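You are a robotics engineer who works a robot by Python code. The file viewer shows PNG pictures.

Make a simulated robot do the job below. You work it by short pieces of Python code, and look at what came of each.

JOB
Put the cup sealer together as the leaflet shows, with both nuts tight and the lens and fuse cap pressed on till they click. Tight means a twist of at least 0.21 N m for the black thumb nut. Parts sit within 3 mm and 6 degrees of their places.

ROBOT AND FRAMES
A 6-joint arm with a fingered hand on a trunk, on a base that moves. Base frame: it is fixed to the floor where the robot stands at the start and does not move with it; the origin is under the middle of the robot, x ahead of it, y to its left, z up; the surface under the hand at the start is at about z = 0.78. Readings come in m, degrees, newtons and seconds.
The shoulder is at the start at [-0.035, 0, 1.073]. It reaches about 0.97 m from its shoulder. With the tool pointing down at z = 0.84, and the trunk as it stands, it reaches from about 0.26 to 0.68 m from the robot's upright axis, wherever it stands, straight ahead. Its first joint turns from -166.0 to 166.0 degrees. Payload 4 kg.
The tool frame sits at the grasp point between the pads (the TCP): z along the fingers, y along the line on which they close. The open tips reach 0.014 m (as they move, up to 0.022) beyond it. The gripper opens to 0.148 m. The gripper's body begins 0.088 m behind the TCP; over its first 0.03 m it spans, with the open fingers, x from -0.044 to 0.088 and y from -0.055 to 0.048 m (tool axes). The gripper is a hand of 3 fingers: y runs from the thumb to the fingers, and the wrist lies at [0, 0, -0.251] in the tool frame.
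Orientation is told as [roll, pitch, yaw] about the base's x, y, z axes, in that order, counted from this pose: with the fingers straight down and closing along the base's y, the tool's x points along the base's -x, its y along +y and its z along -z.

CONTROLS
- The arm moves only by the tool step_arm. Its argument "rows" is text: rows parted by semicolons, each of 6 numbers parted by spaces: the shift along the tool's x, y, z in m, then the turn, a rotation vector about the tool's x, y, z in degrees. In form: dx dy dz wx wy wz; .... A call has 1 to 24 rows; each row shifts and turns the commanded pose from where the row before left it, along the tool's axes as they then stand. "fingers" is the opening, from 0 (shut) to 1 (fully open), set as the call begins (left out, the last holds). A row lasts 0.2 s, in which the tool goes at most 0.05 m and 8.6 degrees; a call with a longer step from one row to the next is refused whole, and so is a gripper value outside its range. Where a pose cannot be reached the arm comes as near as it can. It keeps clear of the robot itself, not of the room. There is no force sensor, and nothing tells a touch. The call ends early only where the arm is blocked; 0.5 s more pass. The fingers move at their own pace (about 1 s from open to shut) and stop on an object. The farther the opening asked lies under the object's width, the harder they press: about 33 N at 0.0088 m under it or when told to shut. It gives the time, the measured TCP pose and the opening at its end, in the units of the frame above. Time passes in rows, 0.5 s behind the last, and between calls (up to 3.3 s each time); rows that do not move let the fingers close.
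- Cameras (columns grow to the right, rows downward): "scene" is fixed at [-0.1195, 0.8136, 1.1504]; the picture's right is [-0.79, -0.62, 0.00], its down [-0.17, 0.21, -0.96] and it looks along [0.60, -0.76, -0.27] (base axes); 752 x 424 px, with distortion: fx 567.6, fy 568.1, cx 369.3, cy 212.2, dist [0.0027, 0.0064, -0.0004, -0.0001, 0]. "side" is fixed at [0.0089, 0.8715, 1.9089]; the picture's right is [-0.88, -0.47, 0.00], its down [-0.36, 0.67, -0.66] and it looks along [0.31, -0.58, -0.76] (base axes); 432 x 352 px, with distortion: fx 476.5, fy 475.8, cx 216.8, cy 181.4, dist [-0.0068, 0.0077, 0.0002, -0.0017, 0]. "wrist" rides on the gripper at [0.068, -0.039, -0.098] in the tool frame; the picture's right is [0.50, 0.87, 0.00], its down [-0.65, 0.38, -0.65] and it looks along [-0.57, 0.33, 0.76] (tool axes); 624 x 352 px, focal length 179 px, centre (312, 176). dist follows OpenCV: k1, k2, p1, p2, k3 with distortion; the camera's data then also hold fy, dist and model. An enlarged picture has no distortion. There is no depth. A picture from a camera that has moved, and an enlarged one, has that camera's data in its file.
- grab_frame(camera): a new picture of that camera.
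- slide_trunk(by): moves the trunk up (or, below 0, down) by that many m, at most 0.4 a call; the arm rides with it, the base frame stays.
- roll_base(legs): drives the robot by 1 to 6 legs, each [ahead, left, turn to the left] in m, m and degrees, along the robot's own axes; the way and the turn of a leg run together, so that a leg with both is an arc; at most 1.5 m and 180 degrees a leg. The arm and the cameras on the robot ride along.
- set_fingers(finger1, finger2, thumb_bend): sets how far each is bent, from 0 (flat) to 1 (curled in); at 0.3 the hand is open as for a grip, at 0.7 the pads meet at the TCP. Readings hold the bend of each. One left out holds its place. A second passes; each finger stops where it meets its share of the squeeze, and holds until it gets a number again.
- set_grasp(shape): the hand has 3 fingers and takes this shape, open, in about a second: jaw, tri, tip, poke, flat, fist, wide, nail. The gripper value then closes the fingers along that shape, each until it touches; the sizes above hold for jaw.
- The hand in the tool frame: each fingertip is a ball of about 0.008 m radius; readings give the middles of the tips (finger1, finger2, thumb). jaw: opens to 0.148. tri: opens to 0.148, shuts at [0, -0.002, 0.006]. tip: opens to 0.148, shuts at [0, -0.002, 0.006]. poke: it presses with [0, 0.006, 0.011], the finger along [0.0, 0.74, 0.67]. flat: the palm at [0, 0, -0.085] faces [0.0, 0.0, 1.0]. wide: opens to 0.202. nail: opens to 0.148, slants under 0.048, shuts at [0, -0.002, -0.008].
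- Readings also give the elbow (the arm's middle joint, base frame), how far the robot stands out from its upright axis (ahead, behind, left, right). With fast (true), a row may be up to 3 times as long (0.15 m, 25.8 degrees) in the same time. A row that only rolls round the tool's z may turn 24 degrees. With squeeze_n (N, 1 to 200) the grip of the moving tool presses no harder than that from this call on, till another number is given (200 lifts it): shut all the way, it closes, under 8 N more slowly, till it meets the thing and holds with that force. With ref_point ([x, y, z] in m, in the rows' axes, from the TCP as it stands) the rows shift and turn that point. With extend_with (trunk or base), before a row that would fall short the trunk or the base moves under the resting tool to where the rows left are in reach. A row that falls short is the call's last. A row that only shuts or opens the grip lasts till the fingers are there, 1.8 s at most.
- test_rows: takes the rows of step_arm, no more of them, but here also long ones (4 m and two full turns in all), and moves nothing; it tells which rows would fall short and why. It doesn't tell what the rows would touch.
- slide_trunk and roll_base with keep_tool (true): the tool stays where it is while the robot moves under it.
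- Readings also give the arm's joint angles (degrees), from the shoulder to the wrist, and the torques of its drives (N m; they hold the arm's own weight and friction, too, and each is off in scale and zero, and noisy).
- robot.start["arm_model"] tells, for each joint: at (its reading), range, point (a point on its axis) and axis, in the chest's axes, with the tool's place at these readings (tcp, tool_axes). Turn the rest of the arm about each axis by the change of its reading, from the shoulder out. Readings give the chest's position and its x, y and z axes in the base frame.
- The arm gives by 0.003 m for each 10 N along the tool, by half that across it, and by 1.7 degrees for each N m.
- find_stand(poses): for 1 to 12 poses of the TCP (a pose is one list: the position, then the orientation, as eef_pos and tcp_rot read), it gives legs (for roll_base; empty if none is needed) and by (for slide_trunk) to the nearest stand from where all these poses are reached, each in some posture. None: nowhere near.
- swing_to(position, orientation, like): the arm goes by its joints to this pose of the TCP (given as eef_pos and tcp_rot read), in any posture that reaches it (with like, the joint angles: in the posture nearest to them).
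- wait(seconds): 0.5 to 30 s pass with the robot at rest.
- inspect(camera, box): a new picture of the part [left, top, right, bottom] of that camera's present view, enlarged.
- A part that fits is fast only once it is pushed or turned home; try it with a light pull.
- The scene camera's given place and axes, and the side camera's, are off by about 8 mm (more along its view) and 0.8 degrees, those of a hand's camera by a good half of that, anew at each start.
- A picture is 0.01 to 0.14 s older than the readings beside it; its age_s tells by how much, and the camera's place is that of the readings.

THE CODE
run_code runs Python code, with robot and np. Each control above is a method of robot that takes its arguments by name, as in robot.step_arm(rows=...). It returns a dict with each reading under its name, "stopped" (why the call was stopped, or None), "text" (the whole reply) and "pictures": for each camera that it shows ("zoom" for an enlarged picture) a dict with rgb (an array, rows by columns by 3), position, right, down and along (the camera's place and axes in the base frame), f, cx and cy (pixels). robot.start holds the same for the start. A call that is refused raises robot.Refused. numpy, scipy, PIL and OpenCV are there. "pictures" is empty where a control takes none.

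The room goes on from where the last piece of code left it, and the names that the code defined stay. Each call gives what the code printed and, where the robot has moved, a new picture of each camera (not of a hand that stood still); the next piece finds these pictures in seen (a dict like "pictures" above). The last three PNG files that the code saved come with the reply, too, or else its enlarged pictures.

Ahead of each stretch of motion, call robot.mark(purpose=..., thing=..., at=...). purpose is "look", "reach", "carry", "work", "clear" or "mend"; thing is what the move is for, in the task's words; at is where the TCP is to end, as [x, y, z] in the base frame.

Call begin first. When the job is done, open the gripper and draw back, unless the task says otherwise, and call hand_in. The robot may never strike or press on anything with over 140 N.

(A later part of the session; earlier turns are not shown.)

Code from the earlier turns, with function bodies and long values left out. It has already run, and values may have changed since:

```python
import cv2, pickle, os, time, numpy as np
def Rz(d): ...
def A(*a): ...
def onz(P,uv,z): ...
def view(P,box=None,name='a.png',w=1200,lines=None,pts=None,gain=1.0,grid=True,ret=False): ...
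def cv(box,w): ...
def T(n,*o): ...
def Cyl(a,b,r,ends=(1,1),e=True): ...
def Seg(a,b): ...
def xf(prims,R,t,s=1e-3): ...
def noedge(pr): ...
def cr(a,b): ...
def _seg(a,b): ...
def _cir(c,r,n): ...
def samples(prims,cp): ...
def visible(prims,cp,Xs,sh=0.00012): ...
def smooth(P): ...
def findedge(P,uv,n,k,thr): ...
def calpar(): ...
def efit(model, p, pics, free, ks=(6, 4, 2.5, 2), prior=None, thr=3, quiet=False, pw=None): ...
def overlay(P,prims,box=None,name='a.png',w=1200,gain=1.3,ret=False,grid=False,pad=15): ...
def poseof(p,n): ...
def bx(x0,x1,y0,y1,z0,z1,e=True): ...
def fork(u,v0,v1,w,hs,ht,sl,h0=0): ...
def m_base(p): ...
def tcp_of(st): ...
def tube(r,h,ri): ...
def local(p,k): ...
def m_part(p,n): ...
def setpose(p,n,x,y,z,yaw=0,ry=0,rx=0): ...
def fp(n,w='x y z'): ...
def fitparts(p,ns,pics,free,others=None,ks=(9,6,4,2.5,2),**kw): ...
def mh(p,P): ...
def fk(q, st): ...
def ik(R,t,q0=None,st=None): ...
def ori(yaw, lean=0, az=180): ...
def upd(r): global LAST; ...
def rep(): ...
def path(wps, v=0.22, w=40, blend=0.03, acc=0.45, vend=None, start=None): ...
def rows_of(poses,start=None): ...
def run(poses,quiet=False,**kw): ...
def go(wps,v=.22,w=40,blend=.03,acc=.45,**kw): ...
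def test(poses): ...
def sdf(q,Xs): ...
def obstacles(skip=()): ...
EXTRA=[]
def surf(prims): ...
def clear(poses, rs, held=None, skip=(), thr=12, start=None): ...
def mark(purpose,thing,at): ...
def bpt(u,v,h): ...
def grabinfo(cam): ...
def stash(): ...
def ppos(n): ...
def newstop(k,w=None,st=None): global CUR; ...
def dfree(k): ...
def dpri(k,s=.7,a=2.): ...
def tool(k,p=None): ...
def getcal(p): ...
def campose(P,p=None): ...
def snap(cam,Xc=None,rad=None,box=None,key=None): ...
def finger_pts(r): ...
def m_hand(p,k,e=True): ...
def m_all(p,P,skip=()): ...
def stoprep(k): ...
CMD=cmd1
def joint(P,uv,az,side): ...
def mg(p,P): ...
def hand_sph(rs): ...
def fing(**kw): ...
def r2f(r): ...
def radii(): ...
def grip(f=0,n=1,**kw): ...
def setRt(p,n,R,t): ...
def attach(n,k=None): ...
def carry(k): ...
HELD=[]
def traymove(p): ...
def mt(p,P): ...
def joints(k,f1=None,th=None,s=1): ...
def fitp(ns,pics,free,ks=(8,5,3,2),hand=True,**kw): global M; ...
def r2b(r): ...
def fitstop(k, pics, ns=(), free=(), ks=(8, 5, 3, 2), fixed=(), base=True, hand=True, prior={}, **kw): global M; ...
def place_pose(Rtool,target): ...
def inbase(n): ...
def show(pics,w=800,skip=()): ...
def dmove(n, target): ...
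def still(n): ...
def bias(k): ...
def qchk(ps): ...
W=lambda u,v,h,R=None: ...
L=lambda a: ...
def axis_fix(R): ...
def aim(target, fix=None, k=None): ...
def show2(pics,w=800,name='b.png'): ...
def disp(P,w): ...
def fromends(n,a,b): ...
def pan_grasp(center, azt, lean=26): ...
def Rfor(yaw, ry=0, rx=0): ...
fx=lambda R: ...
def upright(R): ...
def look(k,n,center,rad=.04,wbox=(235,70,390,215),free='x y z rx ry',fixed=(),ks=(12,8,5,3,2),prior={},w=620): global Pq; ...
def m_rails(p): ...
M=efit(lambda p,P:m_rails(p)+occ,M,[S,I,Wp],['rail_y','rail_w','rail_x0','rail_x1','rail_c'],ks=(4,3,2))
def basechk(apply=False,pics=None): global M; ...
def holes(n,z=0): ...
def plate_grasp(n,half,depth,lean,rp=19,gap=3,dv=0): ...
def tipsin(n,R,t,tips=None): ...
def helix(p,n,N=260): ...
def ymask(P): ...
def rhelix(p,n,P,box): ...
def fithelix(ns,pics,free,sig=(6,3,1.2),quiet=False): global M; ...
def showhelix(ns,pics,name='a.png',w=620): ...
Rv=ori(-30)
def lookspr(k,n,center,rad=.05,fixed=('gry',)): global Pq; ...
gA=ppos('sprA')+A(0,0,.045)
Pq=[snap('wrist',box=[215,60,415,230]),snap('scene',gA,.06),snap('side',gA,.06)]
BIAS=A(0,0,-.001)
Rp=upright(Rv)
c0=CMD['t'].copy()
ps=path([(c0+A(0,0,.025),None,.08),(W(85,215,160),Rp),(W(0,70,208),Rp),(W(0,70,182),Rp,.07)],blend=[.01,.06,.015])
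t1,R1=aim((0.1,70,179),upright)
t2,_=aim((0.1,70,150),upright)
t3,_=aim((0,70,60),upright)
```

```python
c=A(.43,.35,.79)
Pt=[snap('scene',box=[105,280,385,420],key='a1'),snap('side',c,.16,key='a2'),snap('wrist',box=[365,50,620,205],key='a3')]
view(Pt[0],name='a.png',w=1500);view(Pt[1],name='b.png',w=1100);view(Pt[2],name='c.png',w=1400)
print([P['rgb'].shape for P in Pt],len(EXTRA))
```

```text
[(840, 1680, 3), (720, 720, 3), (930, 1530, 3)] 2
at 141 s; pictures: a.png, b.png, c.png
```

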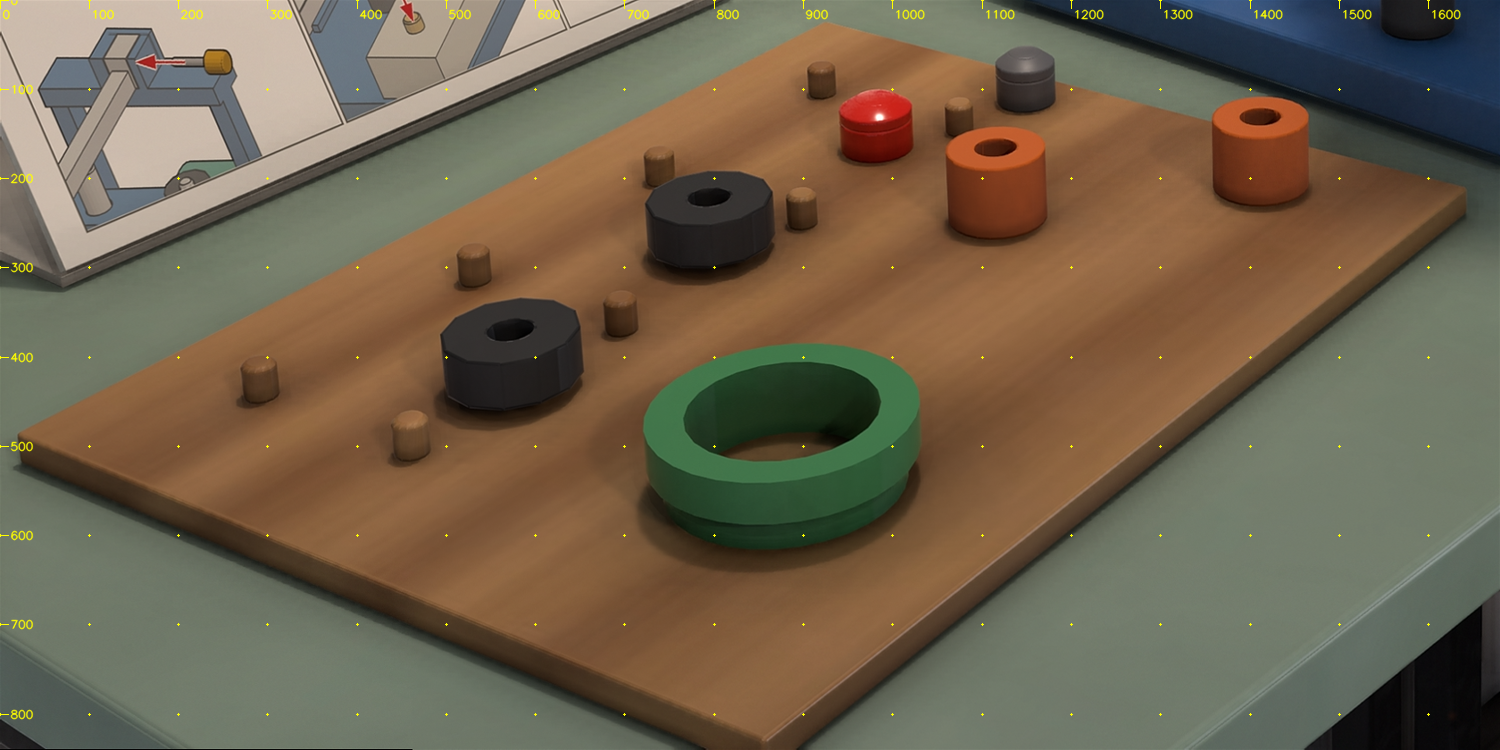

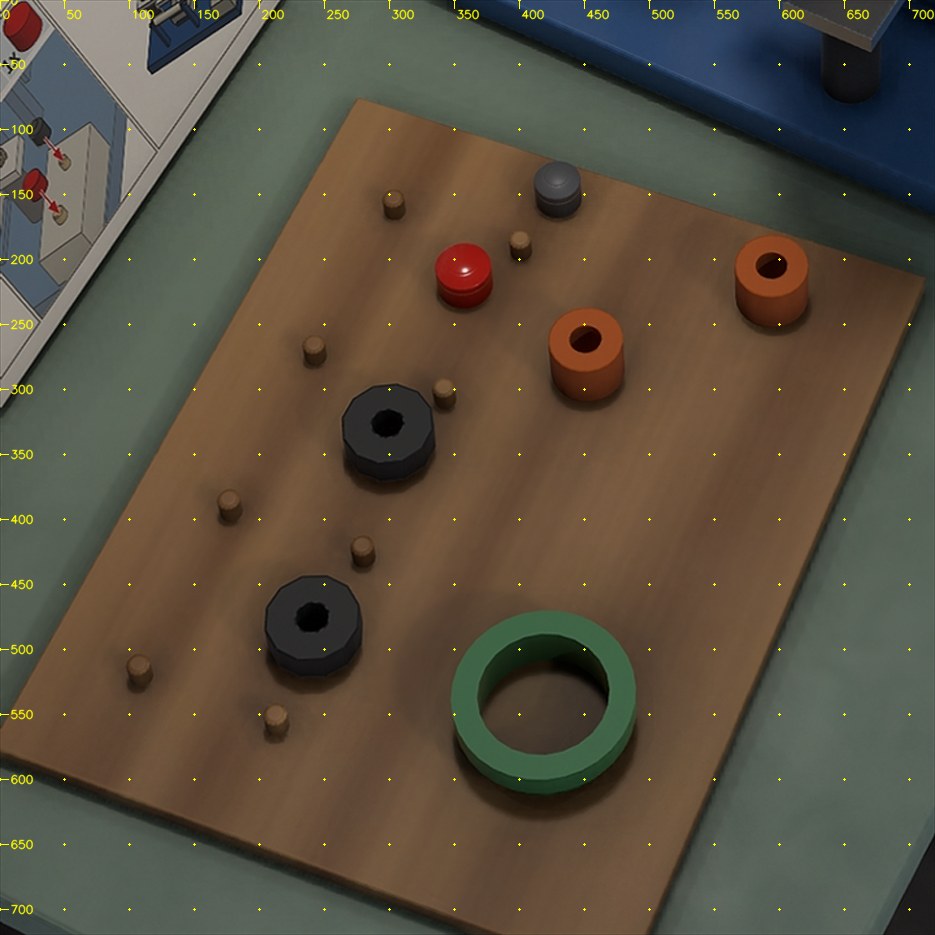

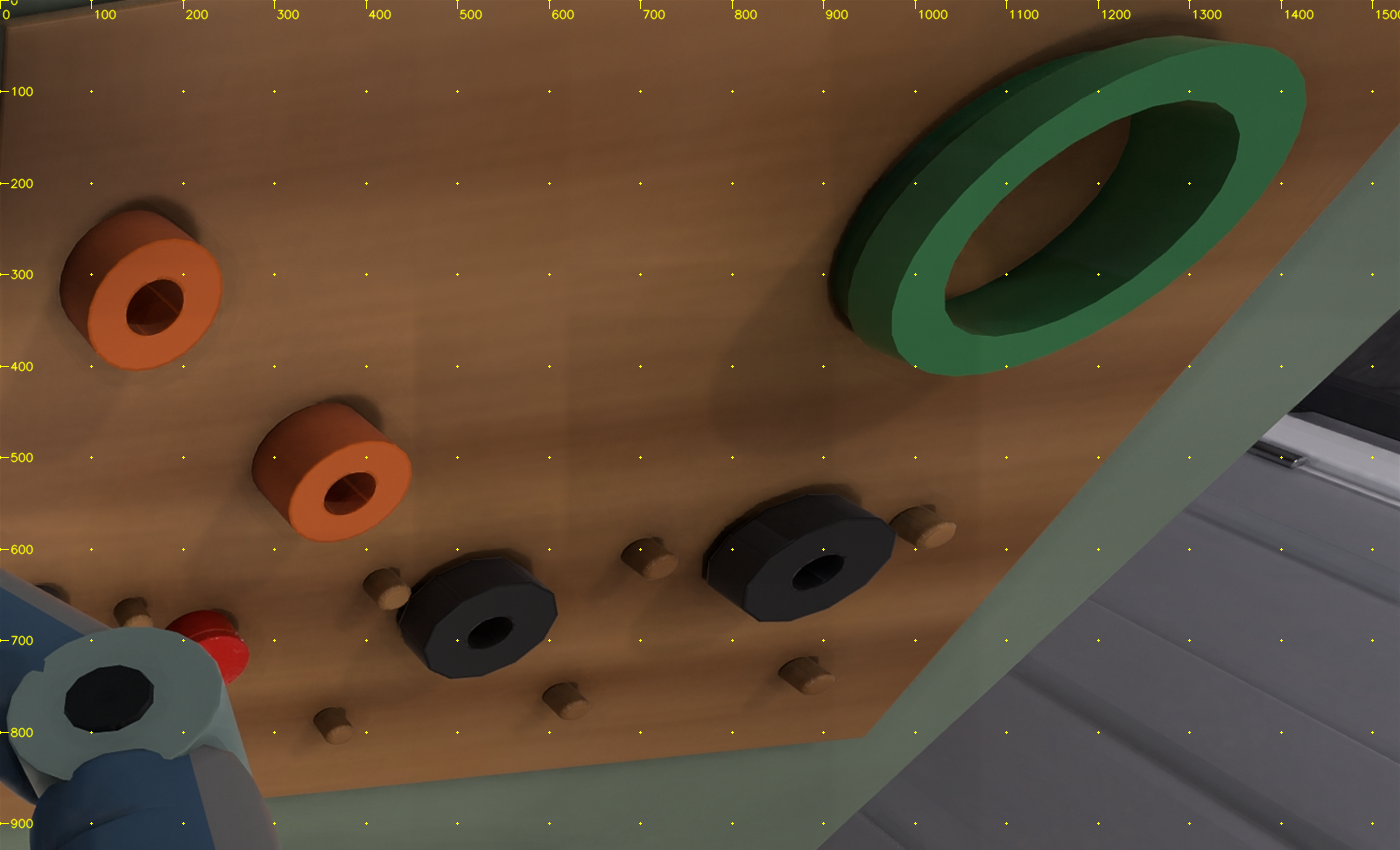

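```python
a=[(821,66),(959,102),(659,152),(802,193),(474,250),(621,297),(259,363),(411,417)];b=[(394,198),(520,238),(314,343),(443,386),(229,498),(362,544),(139,663),(276,712)]
PEG=[T('peg',(Pt[0],A(*x)*1680/1500),(Pt[1],A(*y)*720/935)) for x,y in zip(a,b)]
EXTRA+=[('peg%d'%i,Cyl([x[0],x[1],.786],[x[0],x[1],.7945],.004)) for i,x in enumerate(PEG)]
fitp(['ring'],Pt,fp('ring','x y'),ks=(5,3,2))
mark('clear','spring',CMD['t'])
grip(r2f(27));HELD.clear();setRt(M,'sprA',Rz(-59),bpt(0,70,57.4))
gR=ppos('ring')+A(0,0,.0205);c0=CMD['t'].copy()
ps=path([(c0+A(0,0,.03),None,.15),(bpt(0,70,215),Rv),(bpt(-10,150,215),Rv),(gR+A(0,-.01,.1),Rv),(gR+A(0,0,.05),Rv)],blend=[.01,.02,.05,.03])
clear(ps,radii(),thr=22);qchk(ps)
clear(path([(gR,Rv)],start=ps[-1]),46,start=ps[-1],thr=20)
```

```text
peg [0.5103 0.2704 0.7954] [np.float64(0.16), np.float64(0.16)]
peg [0.4612 0.2634 0.7954] [np.float64(0.04), np.float64(0.04)]
peg [0.502  0.3354 0.795 ] [np.float64(0.13), np.float64(0.13)]
peg [0.4528 0.3285 0.795 ] [np.float64(0.1), np.float64(0.1)]
peg [0.4934 0.4006 0.7948] [np.float64(0.03), np.float64(0.03)]
peg [0.4439 0.394  0.7951] [np.float64(0.05), np.float64(0.05)]
peg [0.4846 0.4661 0.7948] [np.float64(0.17), np.float64(0.17)]
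peg [0.4349 0.4593 0.7953] [np.float64(0.07), np.float64(0.07)]
ring_x=358.70(0.06) ring_y=416.05(0.07) [(151, 0.27), (136, 0.17), (71, 1.14)]
t=142.3 tcp [389.  145.7 902.6] err [ 0.27  0.18 -0.39] [-0.18 -0.16 -0.21] gap 0.0385 bend [0.6, 0.6, 0.6] stopped None
  tips [[23.5, 13.3, 6.2], [-23.2, 14.1, 5.6], [-0.2, -27.0, 5.7]] q [-20.4, 5.4, 0.0, 108.9, -3.8, 54.1, -37.7] tau [0.77, -15.31, 0.28, -5.13, 0.13, 0.03, -0.04] trunk [-0.125, 0.192]
rows 13 near: ['sprA/pad30 9.0 @0.5', 'base0/pad30 13.0 @1.0', 'base1/pad30 13.4 @2.5', 'base80/knuckle150 14.2 @1.5', 'base36/knuckle150 19.4 @1.5']
q min [-49.   0.  -0.  83. -10.  56. -38.   0.] max [-20.  29.  -0. 108.  -3.  73.  -6.   0.] max step [6. 5. 0. 4. 1. 6. 6. 0.]
rows 3 near: ['table/pad30 4.2 @3.0', 'ring/pad150 8.2 @3.0', 'nutA/pad150 9.8 @3.0']
at 142 s; pictures: scene, wrist, side
```

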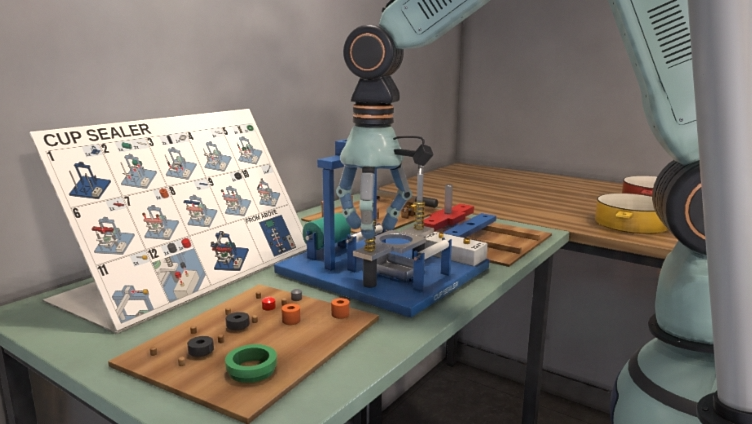

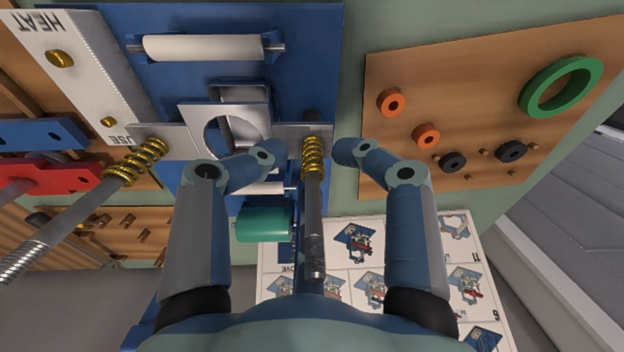

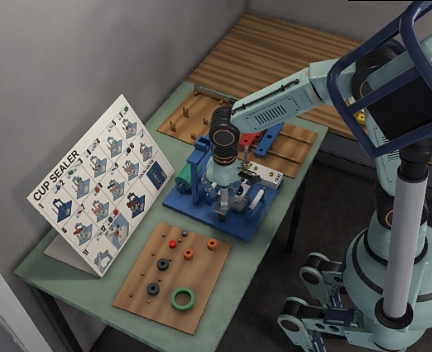

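```python
ps=path([(c0+A(-.004,0,.03),None,.15),(bpt(-10,70,215),Rv),(bpt(-15,150,215),Rv),(gR+A(0,-.01,.09),Rv),(gR+A(0,0,.03),Rv)],blend=[.01,.02,.05,.03])
clear(ps,46,thr=16)
mark('reach','green ring',gR);run(ps,fingers=r2f(46))
newstop('49')
Pq=[snap('wrist',box=[215,60,415,260]),snap('scene',gR,.07),snap('side',gR,.07)]
fitstop('49',Pq,fixed=['nutB','nutA','ring','slA','slB'],ks=(12,8,5,3,2))
print((tool('49')[1]-gR)*1e3,radii());show2(Pq,w=600)
```

```text
rows 13 near: ['base80/knuckle150 9.9 @1.5', 'base36/knuckle150 12.6 @0.5']
t=145.4 tcp [358.7 415.3 835.4] err [ 0.   -0.75 -1.68] [ 0.01  0.22 -0.2 ] gap 0.076 bend [0.49, 0.5, 0.5] stopped None
  tips [[39.9, 22.1, 6.0], [-40.7, 22.4, 6.0], [0.2, -45.6, 5.9]] q [-48.8, 30.6, 0.0, 84.5, -10.4, 57.5, -6.0] tau [-1.14, -21.16, 0.25, -4.86, 0.21, -0.01, -0.07] trunk [-0.125, 0.192]
d0@49=-0.95(0.17) d1@49=-0.49(0.16) d2@49=0.01(0.22) d3@49=-0.26(1.53) d4@49=-0.18(1.35) d5@49=0.25(1.16) [(271, 0.56), (48, 1.07), (44, 0.73)]
49 true-cmd [-0.48 -1.95 -1.74] [-0.04  0.26 -0.2 ] | -eef [-0.48 -1.2  -0.06] [-0.06  0.04 -0.  ] | -cam [-1.42  0.22  0.08] [ 0.03 -0.06  0.03]
[-0.4791 -1.946  28.2611] [45.6, 46.5, 45.6]
at 145 s; pictures: scene, wrist, side, b.png
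```

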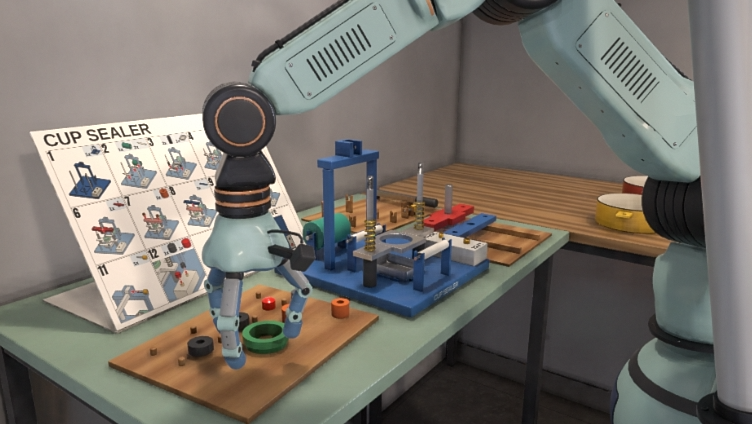

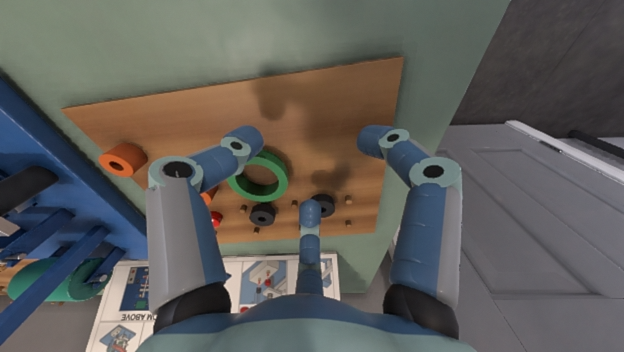

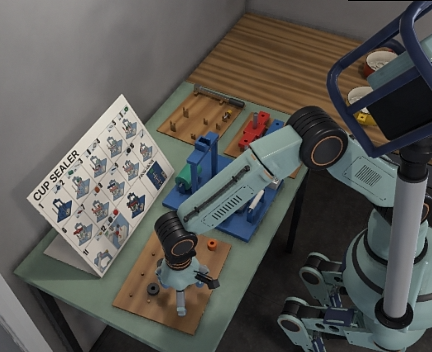

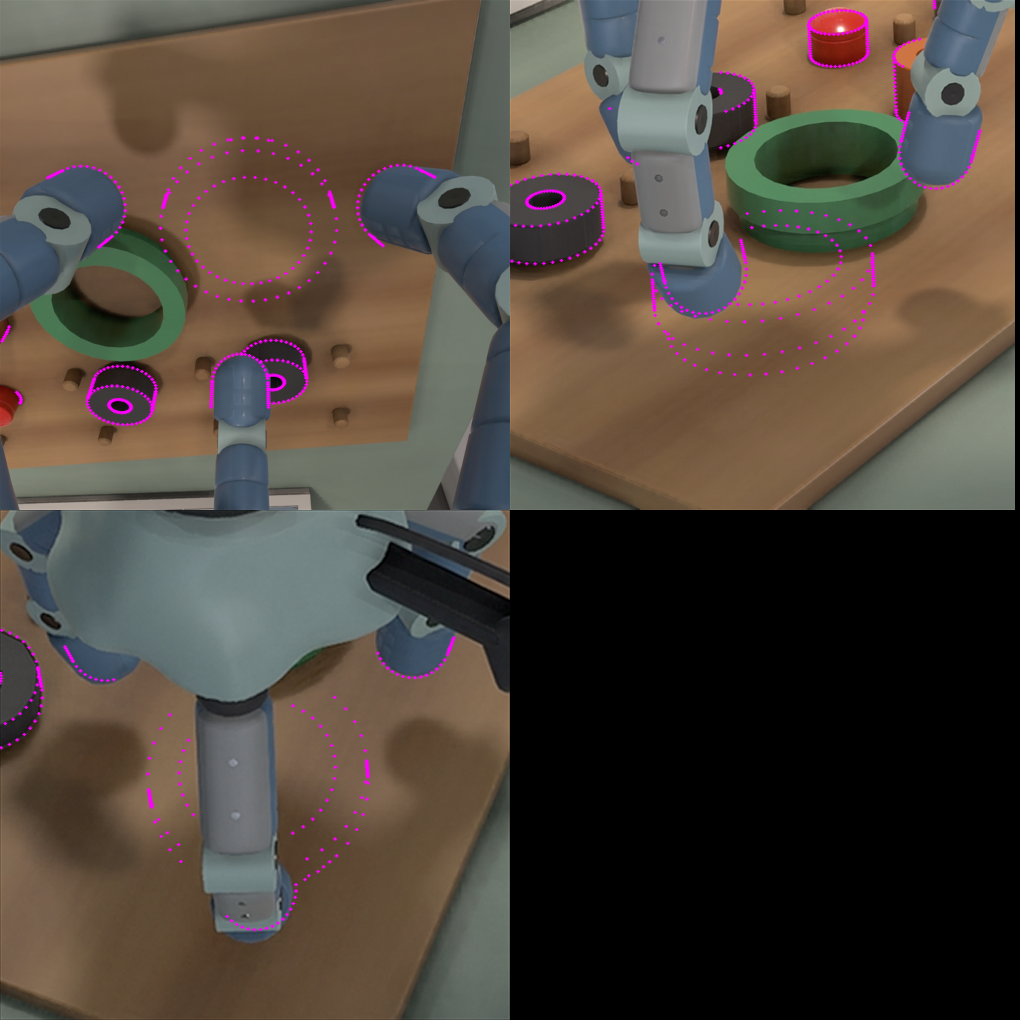

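```python
P0=Pq[1]
x=onz(Pq[1],A(827-510,166)*Pq[1]['rgb'].shape[0]/510,.8045);print(x)
M['ring_x'],M['ring_y']=x[0]*1e3,x[1]*1e3
c=x-A(0,0,.005)
Pq=[snap('wrist',box=[150,110,380,270]),snap('scene',box=[105,270,385,420]),snap('side',A(.43,.35,.79),.16)]
fitp(['ring'],Pq,fp('ring','x y z rx ry'),ks=(16,10,6,3,2))
old={k:M[k] for k in M}
fitp(['nutA','nutB','slA','slB','lens','cap'],Pq,sum([fp(n,'x y') for n in['nutA','nutB','slA','slB','lens','cap']],[]),ks=(5,3,2))
print({k:round(M[k]-old[k],2) for k in M if abs(M[k]-old[k])>.01})
show(Pq)
```

```text
[0.3874 0.3664 0.8045]
ring_x=384.05(0.36) ring_y=366.21(0.27) ring_z=787.83(0.30) ring_rx=-3.99(0.64) ring_ry=3.16(0.54) [(44, 0.99), (37, 0.68), (0, 0)]
nutA_x=441.17(0.09) nutA_y=427.42(0.08) nutB_x=459.23(0.15) nutB_y=353.38(0.12) slA_x=414.83(0.38) slA_y=294.61(0.34) slB_x=372.59(0.10) slB_y=237.32(0.11) lens_x=471.42(0.20) lens_y=285.11(0.18) cap_x=460.99(1.65) cap_y=237.36(1.57) [(223, 0.55), (434, 0.27), (278, 0.25)]
{'nutA_x': np.float64(0.04), 'nutA_y': np.float64(-0.04), 'nutB_x': np.float64(-0.06), 'nutB_y': np.float64(-0.03), 'slA_x': np.float64(0.03), 'slA_y': np.float64(0.02), 'slB_x': np.float64(-0.02), 'slB_y': np.float64(0.14), 'lens_x': np.float64(0.02), 'lens_y': np.float64(-0.06), 'cap_x': np.float64(-0.15), 'cap_y': np.float64(0.17)}
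at 145 s; pictures: a.png, b.png
```

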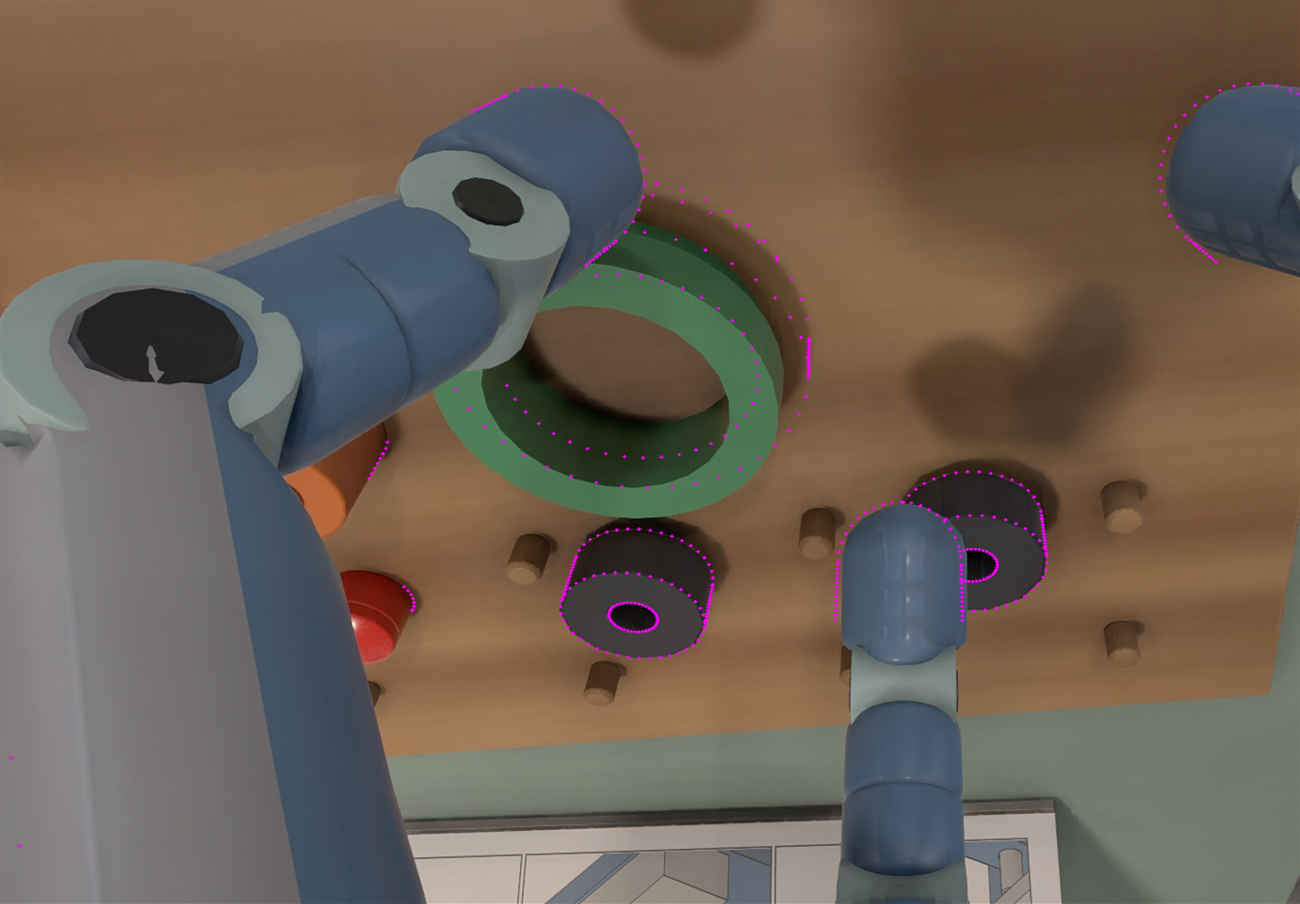

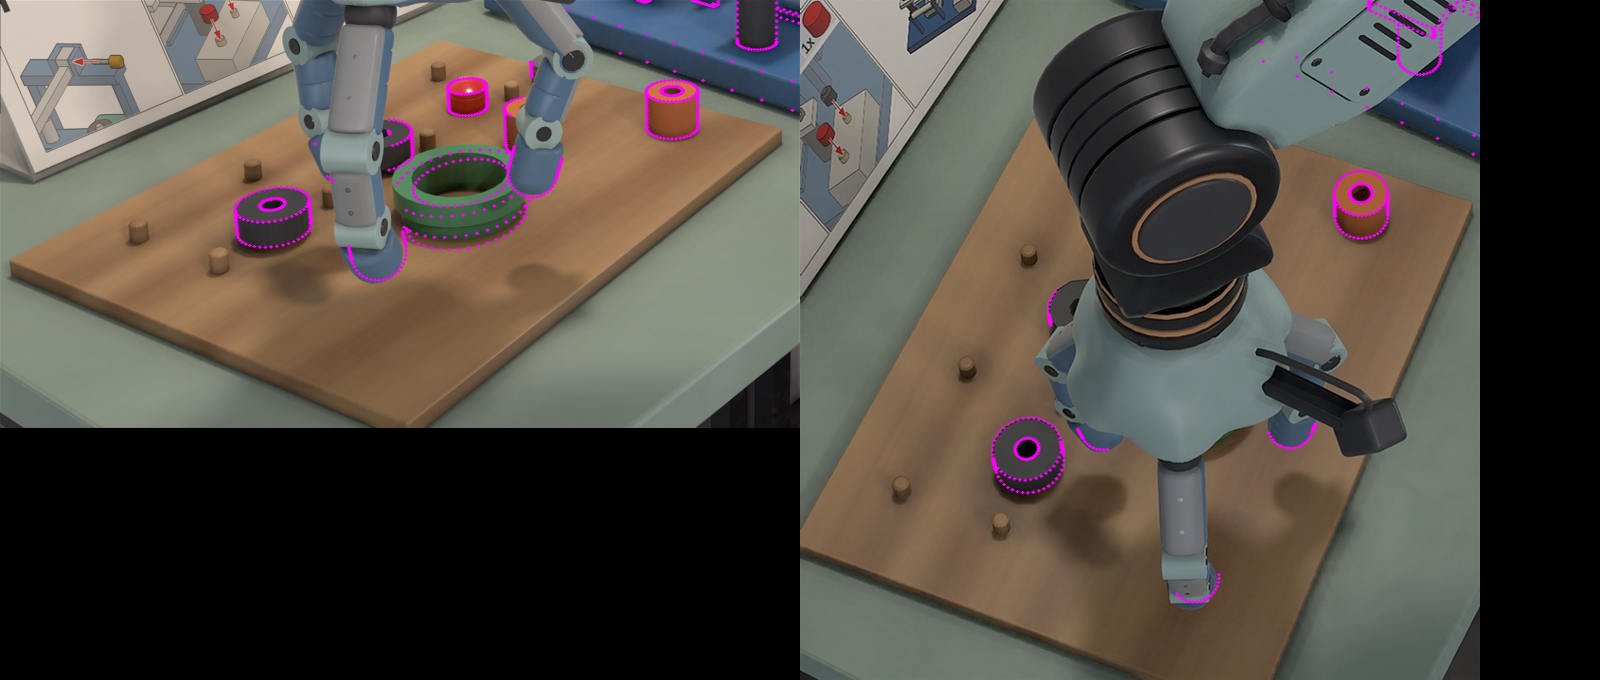

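```python
x=T('ring',(Pq[0],A(607,391)*Pq[0]['rgb'].shape[1]/1300),(Pq[1],A(461,176)*Pq[1]['rgb'].shape[1]/800))
setpose(M,'ring',x[0]*1e3,x[1]*1e3,786.6)
fitp(['ring'],Pq[:2],fp('ring','x y'),ks=(16,10,6,3,2))
fitp(['ring'],Pq[:2],fp('ring','x y z rx ry'),ks=(3,2))
show(Pq[:2])
```

```text
ring [0.3906 0.3622 0.8045] [np.float64(0.55), np.float64(0.55)]
ring_x=393.01(0.09) ring_y=361.46(0.08) [(93, 0.33), (110, 0.17)]
ring_x=392.91(0.19) ring_y=361.54(0.13) ring_z=786.71(0.14) ring_rx=0.02(0.23) ring_ry=-0.09(0.22) [(93, 0.28), (110, 0.13)]
at 145 s; pictures: a.png, b.png
```

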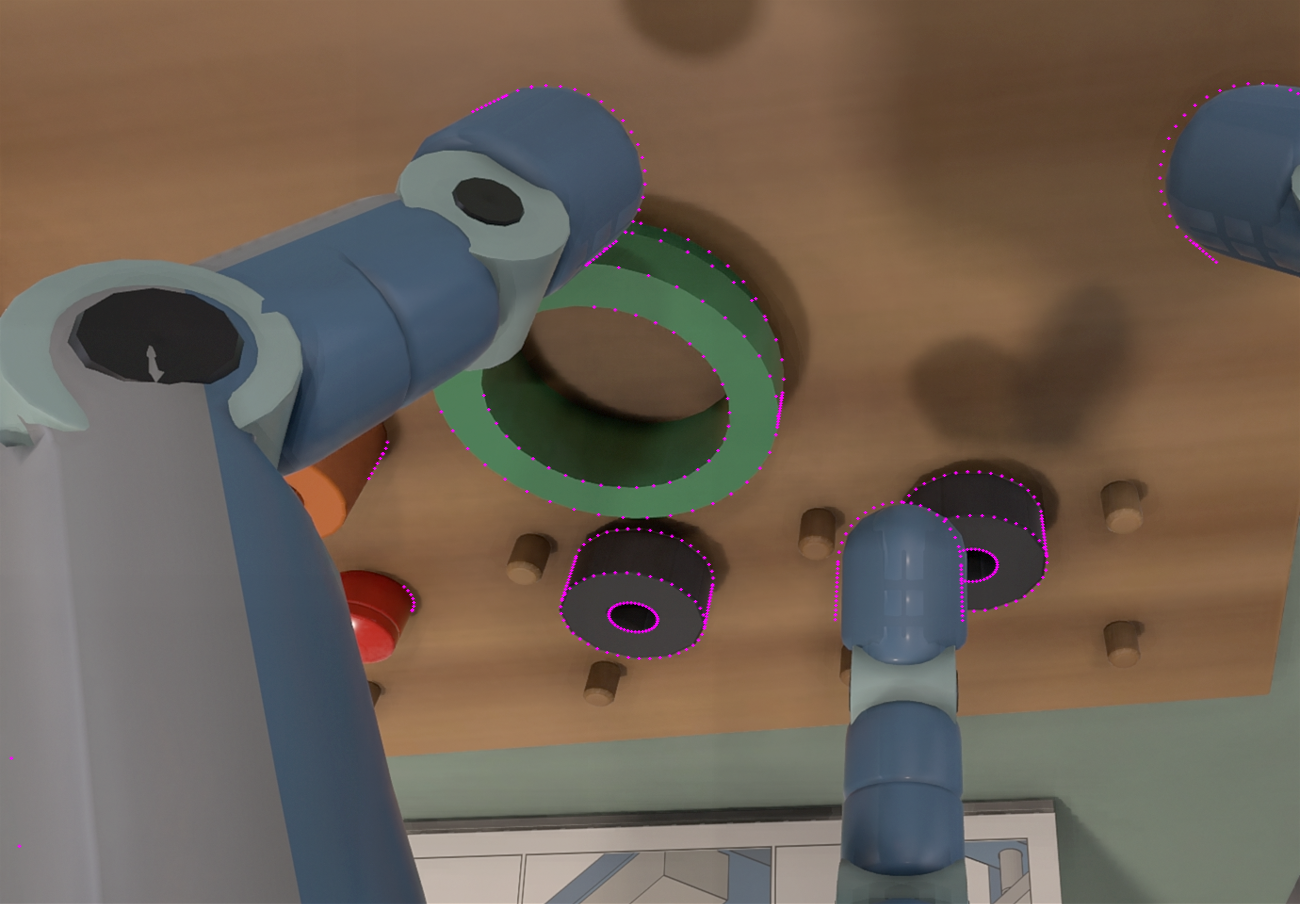

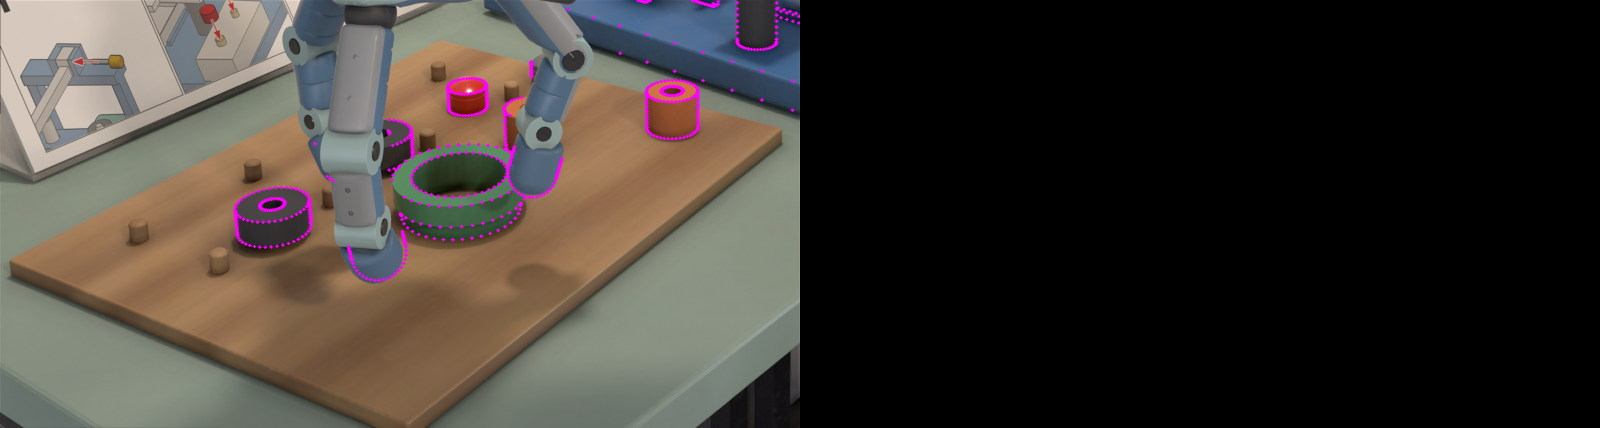

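```python
setpose(M,'ring',392.95,361.5,786.6);gR=ppos('ring')+A(0,0,.0205)
for y in(-80,-70,-60,-50): print(y,end=' ');clear([(gR,ori(y))],46,thr=16,start=(gR,ori(y)))
Rg=ori(-68);bR=A(-.5,-.8,-1.7)*1e-3
ps=path([(gR+A(0,0,.04)-bR,Rg),(gR+A(0,0,.022)-bR,Rg,.08)],w=45,blend=.012)
clear([(t+bR,R) for t,R in ps],46,thr=16);qchk(ps)
```

```text
-80 rows 1 near: ['table/pad30 4.2 @0.5', 'slA/pad150 7.6 @0.5', 'ring/pad150 8.2 @1.0', 'nutA/pad30 11.6 @0.5', 'peg3/pad150 15.6 @1.0']
-70 rows 1 near: ['table/pad30 4.2 @0.5', 'ring/pad30 8.2 @1.0', 'peg3/pad150 9.7 @1.0', 'nutB/pad150 11.4 @1.0', 'slA/pad150 15.5 @1.0']
-60 rows 1 near: ['nutB/pad150 3.5 @1.0', 'table/pad30 4.2 @0.5', 'peg3/pad150 7.0 @1.0', 'ring/pad270 8.2 @1.0']
-50 rows 1 near: ['nutB/pad150 -3.2 @1.0', 'table/pad30 4.2 @0.5', 'ring/pad30 8.2 @1.0', 'peg3/pad150 8.7 @0.5']
rows 8 near: ['ring/pad30 15.5 @8.0']
q min [-49.  27.  -0.  85. -11.  55.  -4.   0.] max [-42.  30.   0.  88. -10.  57.  25.   0.] max step [1. 1. 0. 1. 0. 1. 7. 0.]
at 145 s; pictures: none, as the robot has not moved
```

```python
mark('reach','green ring',gR);run(ps)
newstop('50')
Pq=[snap('wrist',box=[215,60,415,260]),snap('scene',gR,.07),snap('side',gR,.07)]
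fitstop('50',Pq,['ring'],fp('ring','x y'),fixed=['nutB','nutA','slA','slB','lens'],ks=(12,8,5,3,2))
print((tool('50')[1]-gR)*1e3,radii());show2(Pq,w=600)
```

```text
t=147.5 tcp [394.3 363.  830.7] err [ 0.85  0.7  -0.1 ] [ 0.04 -0.09 -0.  ] gap 0.076 bend [0.49, 0.5, 0.5] stopped None
  tips [[39.9, 22.1, 6.0], [-40.7, 22.4, 6.0], [0.2, -45.6, 5.9]] q [-42.3, 28.5, 0.0, 87.6, -9.7, 55.4, 25.1] tau [-0.67, -21.25, 0.55, -5.0, 0.12, -0.04, -0.06] trunk [-0.125, 0.192]
d0@50=-0.72(0.11) d1@50=-0.44(0.10) d2@50=-0.39(0.15) d3@50=-0.26(1.28) d4@50=-0.17(1.32) d5@50=1.60(0.92) ring_x=393.10(0.08) ring_y=361.32(0.07) [(511, 0.4), (214, 0.35), (122, 0.25)]
50 true-cmd [-0.44 -0.15 -0.74] [ 0.04 -0.03  0.14] | -eef [-1.29 -0.85 -0.64] [-0.    0.06  0.14] | -cam [-0.15 -0.04 -0.14] [-0.03 -0.08  0.04]
[ 0.0615  0.6535 22.9554] [45.6, 46.5, 45.6]
at 147 s; pictures: scene, wrist, side, b.png
```

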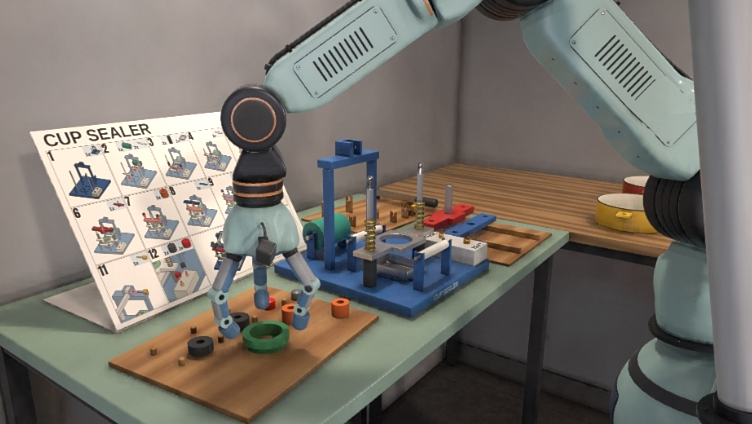

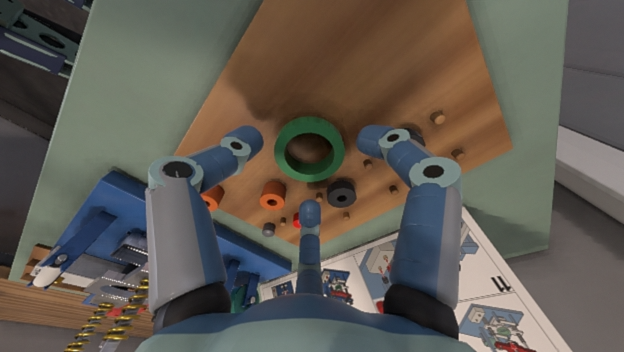

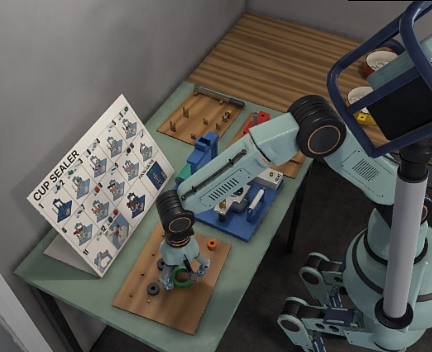

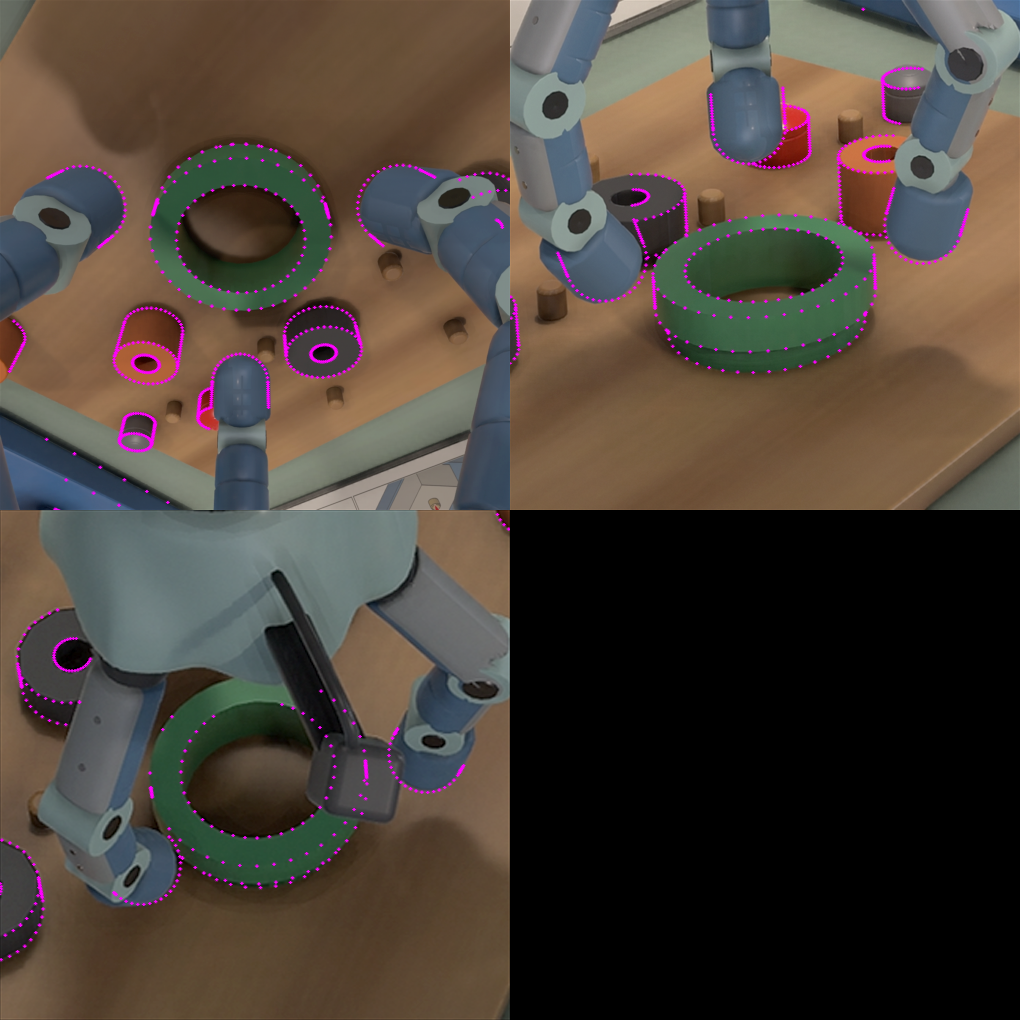

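```python
gR=ppos('ring')+A(0,0,.0203)
go([(gR-bias('50'),Rg)],v=.05)
grip(0,squeeze_n=10);print(radii())
look('51','ring',gR,rad=.07,wbox=(215,60,415,260),fixed=['nutB','nutA','slA','slB','lens'])
tipsin('ring',*tool('51'));attach('ring','51');print(HELD[2]*1e3,np.degrees(HELD[1][:,2]))
```

```text
t=148.5 tcp [393.  363.2 807.5] err [-0.54  1.73 -0.14] [ 0.04 -0.09 -0.  ] gap 0.076 bend [0.49, 0.5, 0.5] stopped None
  tips [[39.9, 22.1, 6.0], [-40.7, 22.4, 6.0], [0.2, -45.6, 5.9]] q [-41.9, 30.2, 0.0, 89.0, -10.0, 52.4, 25.3] tau [-0.76, -21.14, 0.32, -4.9, 0.15, -0.03, -0.03] trunk [-0.125, 0.192]
t=149.8 tcp [393.1 363.3 807.7] err [-0.44  1.83  0.06] [-0.   0.   0.2] gap 0.0546 bend [0.55, 0.55, 0.56] stopped None
  tips [[29.9, 18.2, 6.9], [-30.5, 17.9, 5.2], [0.3, -34.4, 5.6]] q [-41.9, 30.2, 0.0, 89.0, -10.0, 52.4, 25.2] tau [-0.84, -20.88, 0.23, -4.96, 0.13, -0.02, -0.04] trunk [-0.125, 0.192]
[35.0, 35.4, 34.4]
d0@51=-0.02(0.14) d1@51=-0.79(0.13) d2@51=0.21(0.16) d3@51=-0.28(1.35) d4@51=-0.43(1.42) d5@51=-0.08(1.12) ring_x=393.90(0.18) ring_y=360.87(0.17) ring_z=786.73(0.14) ring_rx=-0.17(0.24) ring_ry=-0.04(0.24) [(460, 0.35), (158, 0.3), (98, 0.45)]
51 true-cmd [-0.92 -0.59 -0.39] [0.   0.01 0.18] | -eef [-0.48 -2.42 -0.44] [ 0.    0.01 -0.02] | -cam [0.44 0.85 0.86] [-0.03 -0.06  0.01]
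ring in base [  6.02 284.29 -12.01] yaw,ry,rx [-0.21 -0.04 -0.17]
  tip in ring [ 4.3 34.5 13.7]
  tip in ring [ 26.8 -21.5  15.2]
  tip in ring [-33.2 -12.8  14.9]
[-0.486   1.1792 20.5299] [  0.1821   0.0219 -57.2955]
at 150 s; pictures: scene, wrist, side, a.png
```

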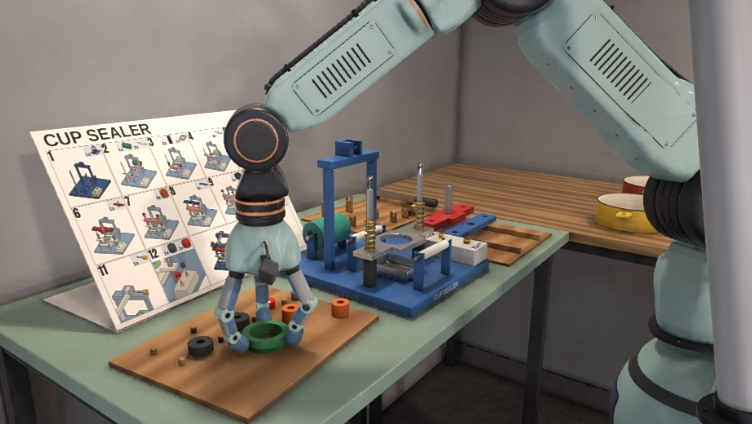

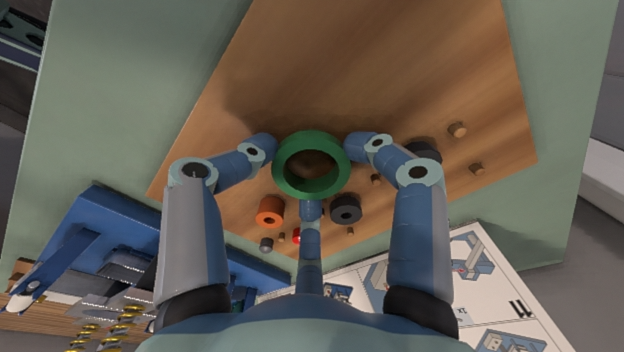

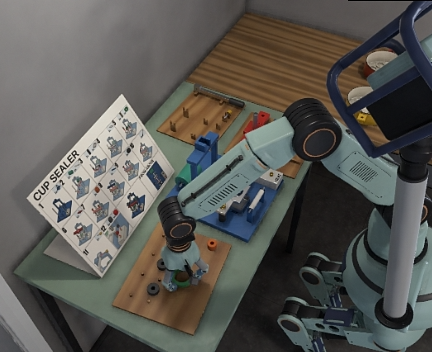

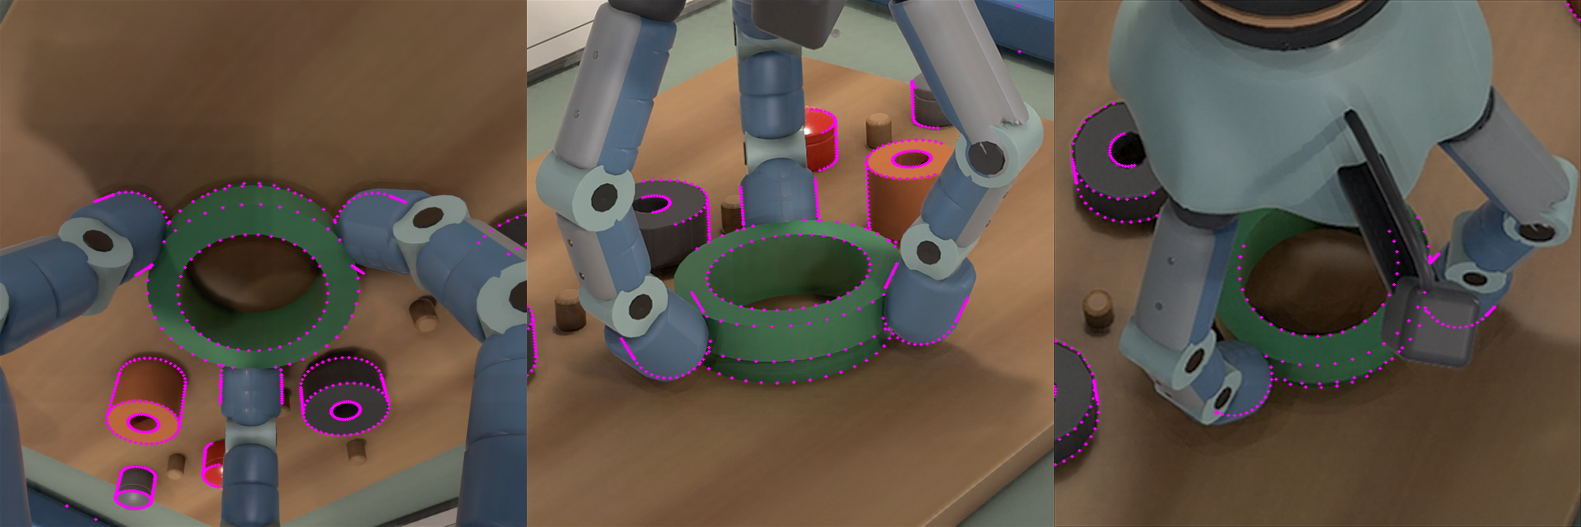

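```python
BIAS=A(0,0,-.001);Rp=upright(ori(-30));c0=CMD['t'].copy()
ps=path([(c0+A(0,0,.03),None,.1),(W(-5,180,190),Rp),(W(-8,70,205),Rp),(W(-8,0,195),Rp),(W(-2,0,90),Rp,.14),(W(0,0,62),Rp,.07)],v=.2,blend=[.015,.05,.03,.025,.01],acc=.35)
clear([(t+BIAS,R) for t,R in ps],radii(),HELD,thr=18);qchk(ps)
clear([(W(0,0,54)+BIAS,Rp)],radii(),thr=15,start=(W(0,0,54)+BIAS,Rp));clear([(W(0,0,54)+BIAS,Rp)],42,thr=15,start=(W(0,0,54)+BIAS,Rp))
```

```text
rows 19 near: ['gry/HELD 4.6 @19.0', 'table/HELD 5.7 @0.5', 'gry/pad150 7.9 @19.0', 'table/pad270 9.1 @0.5', 'nutB/pad150 13.6 @0.5', 'base80/knuckle150 14.0 @15.5', 'r2/pad150 14.1 @19.0', 'base79/knuckle150 15.8 @15.0', 'base39/knuckle150 16.4 @15.0', 'base41/palm-95 16.9 @19.0', 'sprB/mid270 17.3 @19.0', 'base40/knuckle270 17.5 @19.0']
q min [-42.  -4.  -0.  88. -10.  50. -47.   0.] max [-11.  29.   0. 114.  -2.  74.  25.   0.] max step [6. 4. 0. 3. 1. 4. 9. 0.]
rows 1 near: ['gry/pad150 -0.1 @1.0', 'r2/pad150 9.5 @1.0']
rows 1 near: ['gry/pad270 0.4 @0.5', 'r2/pad150 4.0 @1.0']
at 150 s; pictures: none, as the robot has not moved
```

```python
mark('carry','green ring',W(0,0,54));run(ps)
look('52','ring',bpt(0,0,65),rad=.06,wbox=(215,70,415,250),fixed=['gry','r1','r2'])
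inbase('gry');show(Pq)
```

```text
t=154.1 tcp [386.2  76.2 882. ] err [-1.73  0.45 -0.27] [-0.15 -0.01  0.  ] gap 0.0546 bend [0.56, 0.55, 0.56] stopped None
  tips [[30.0, 16.9, 6.1], [-31.1, 17.6, 5.0], [0.3, -34.4, 5.6]] q [-11.4, 4.3, 0.0, 113.8, -3.1, 50.6, -46.9] tau [1.69, -14.03, 0.28, -5.33, 0.16, -0.04, -0.07] trunk [-0.125, 0.192]
d0@52=0.18(0.07) d1@52=-0.15(0.08) d2@52=-0.48(0.12) d3@52=-2.19(1.15) d4@52=0.33(0.92) d5@52=0.18(0.67) ring_x=386.54(0.15) ring_y=76.32(0.15) ring_z=861.98(0.12) ring_rx=0.18(0.31) ring_ry=0.38(0.28) [(975, 0.8), (188, 0.59), (135, 0.62)]
52 true-cmd [-2.08 -0.07 -0.98] [-0.32  0.07  0.03] | -eef [-0.35 -0.52 -0.71] [-0.17  0.08  0.03] | -cam [ 0.71  0.23 -0.25] [-0.08 -0.04 -0.01]
in hand [-0.3021  1.0025 19.3053]
ring in base [-2.35 -0.24 63.24] yaw,ry,rx [37.63  0.38  0.18]
gry in base [ 0.13 -0.71 57.36] yaw,ry,rx [-0.15 -0.05 -0.07]
at 154 s; pictures: scene, wrist, side, a.png, b.png
```

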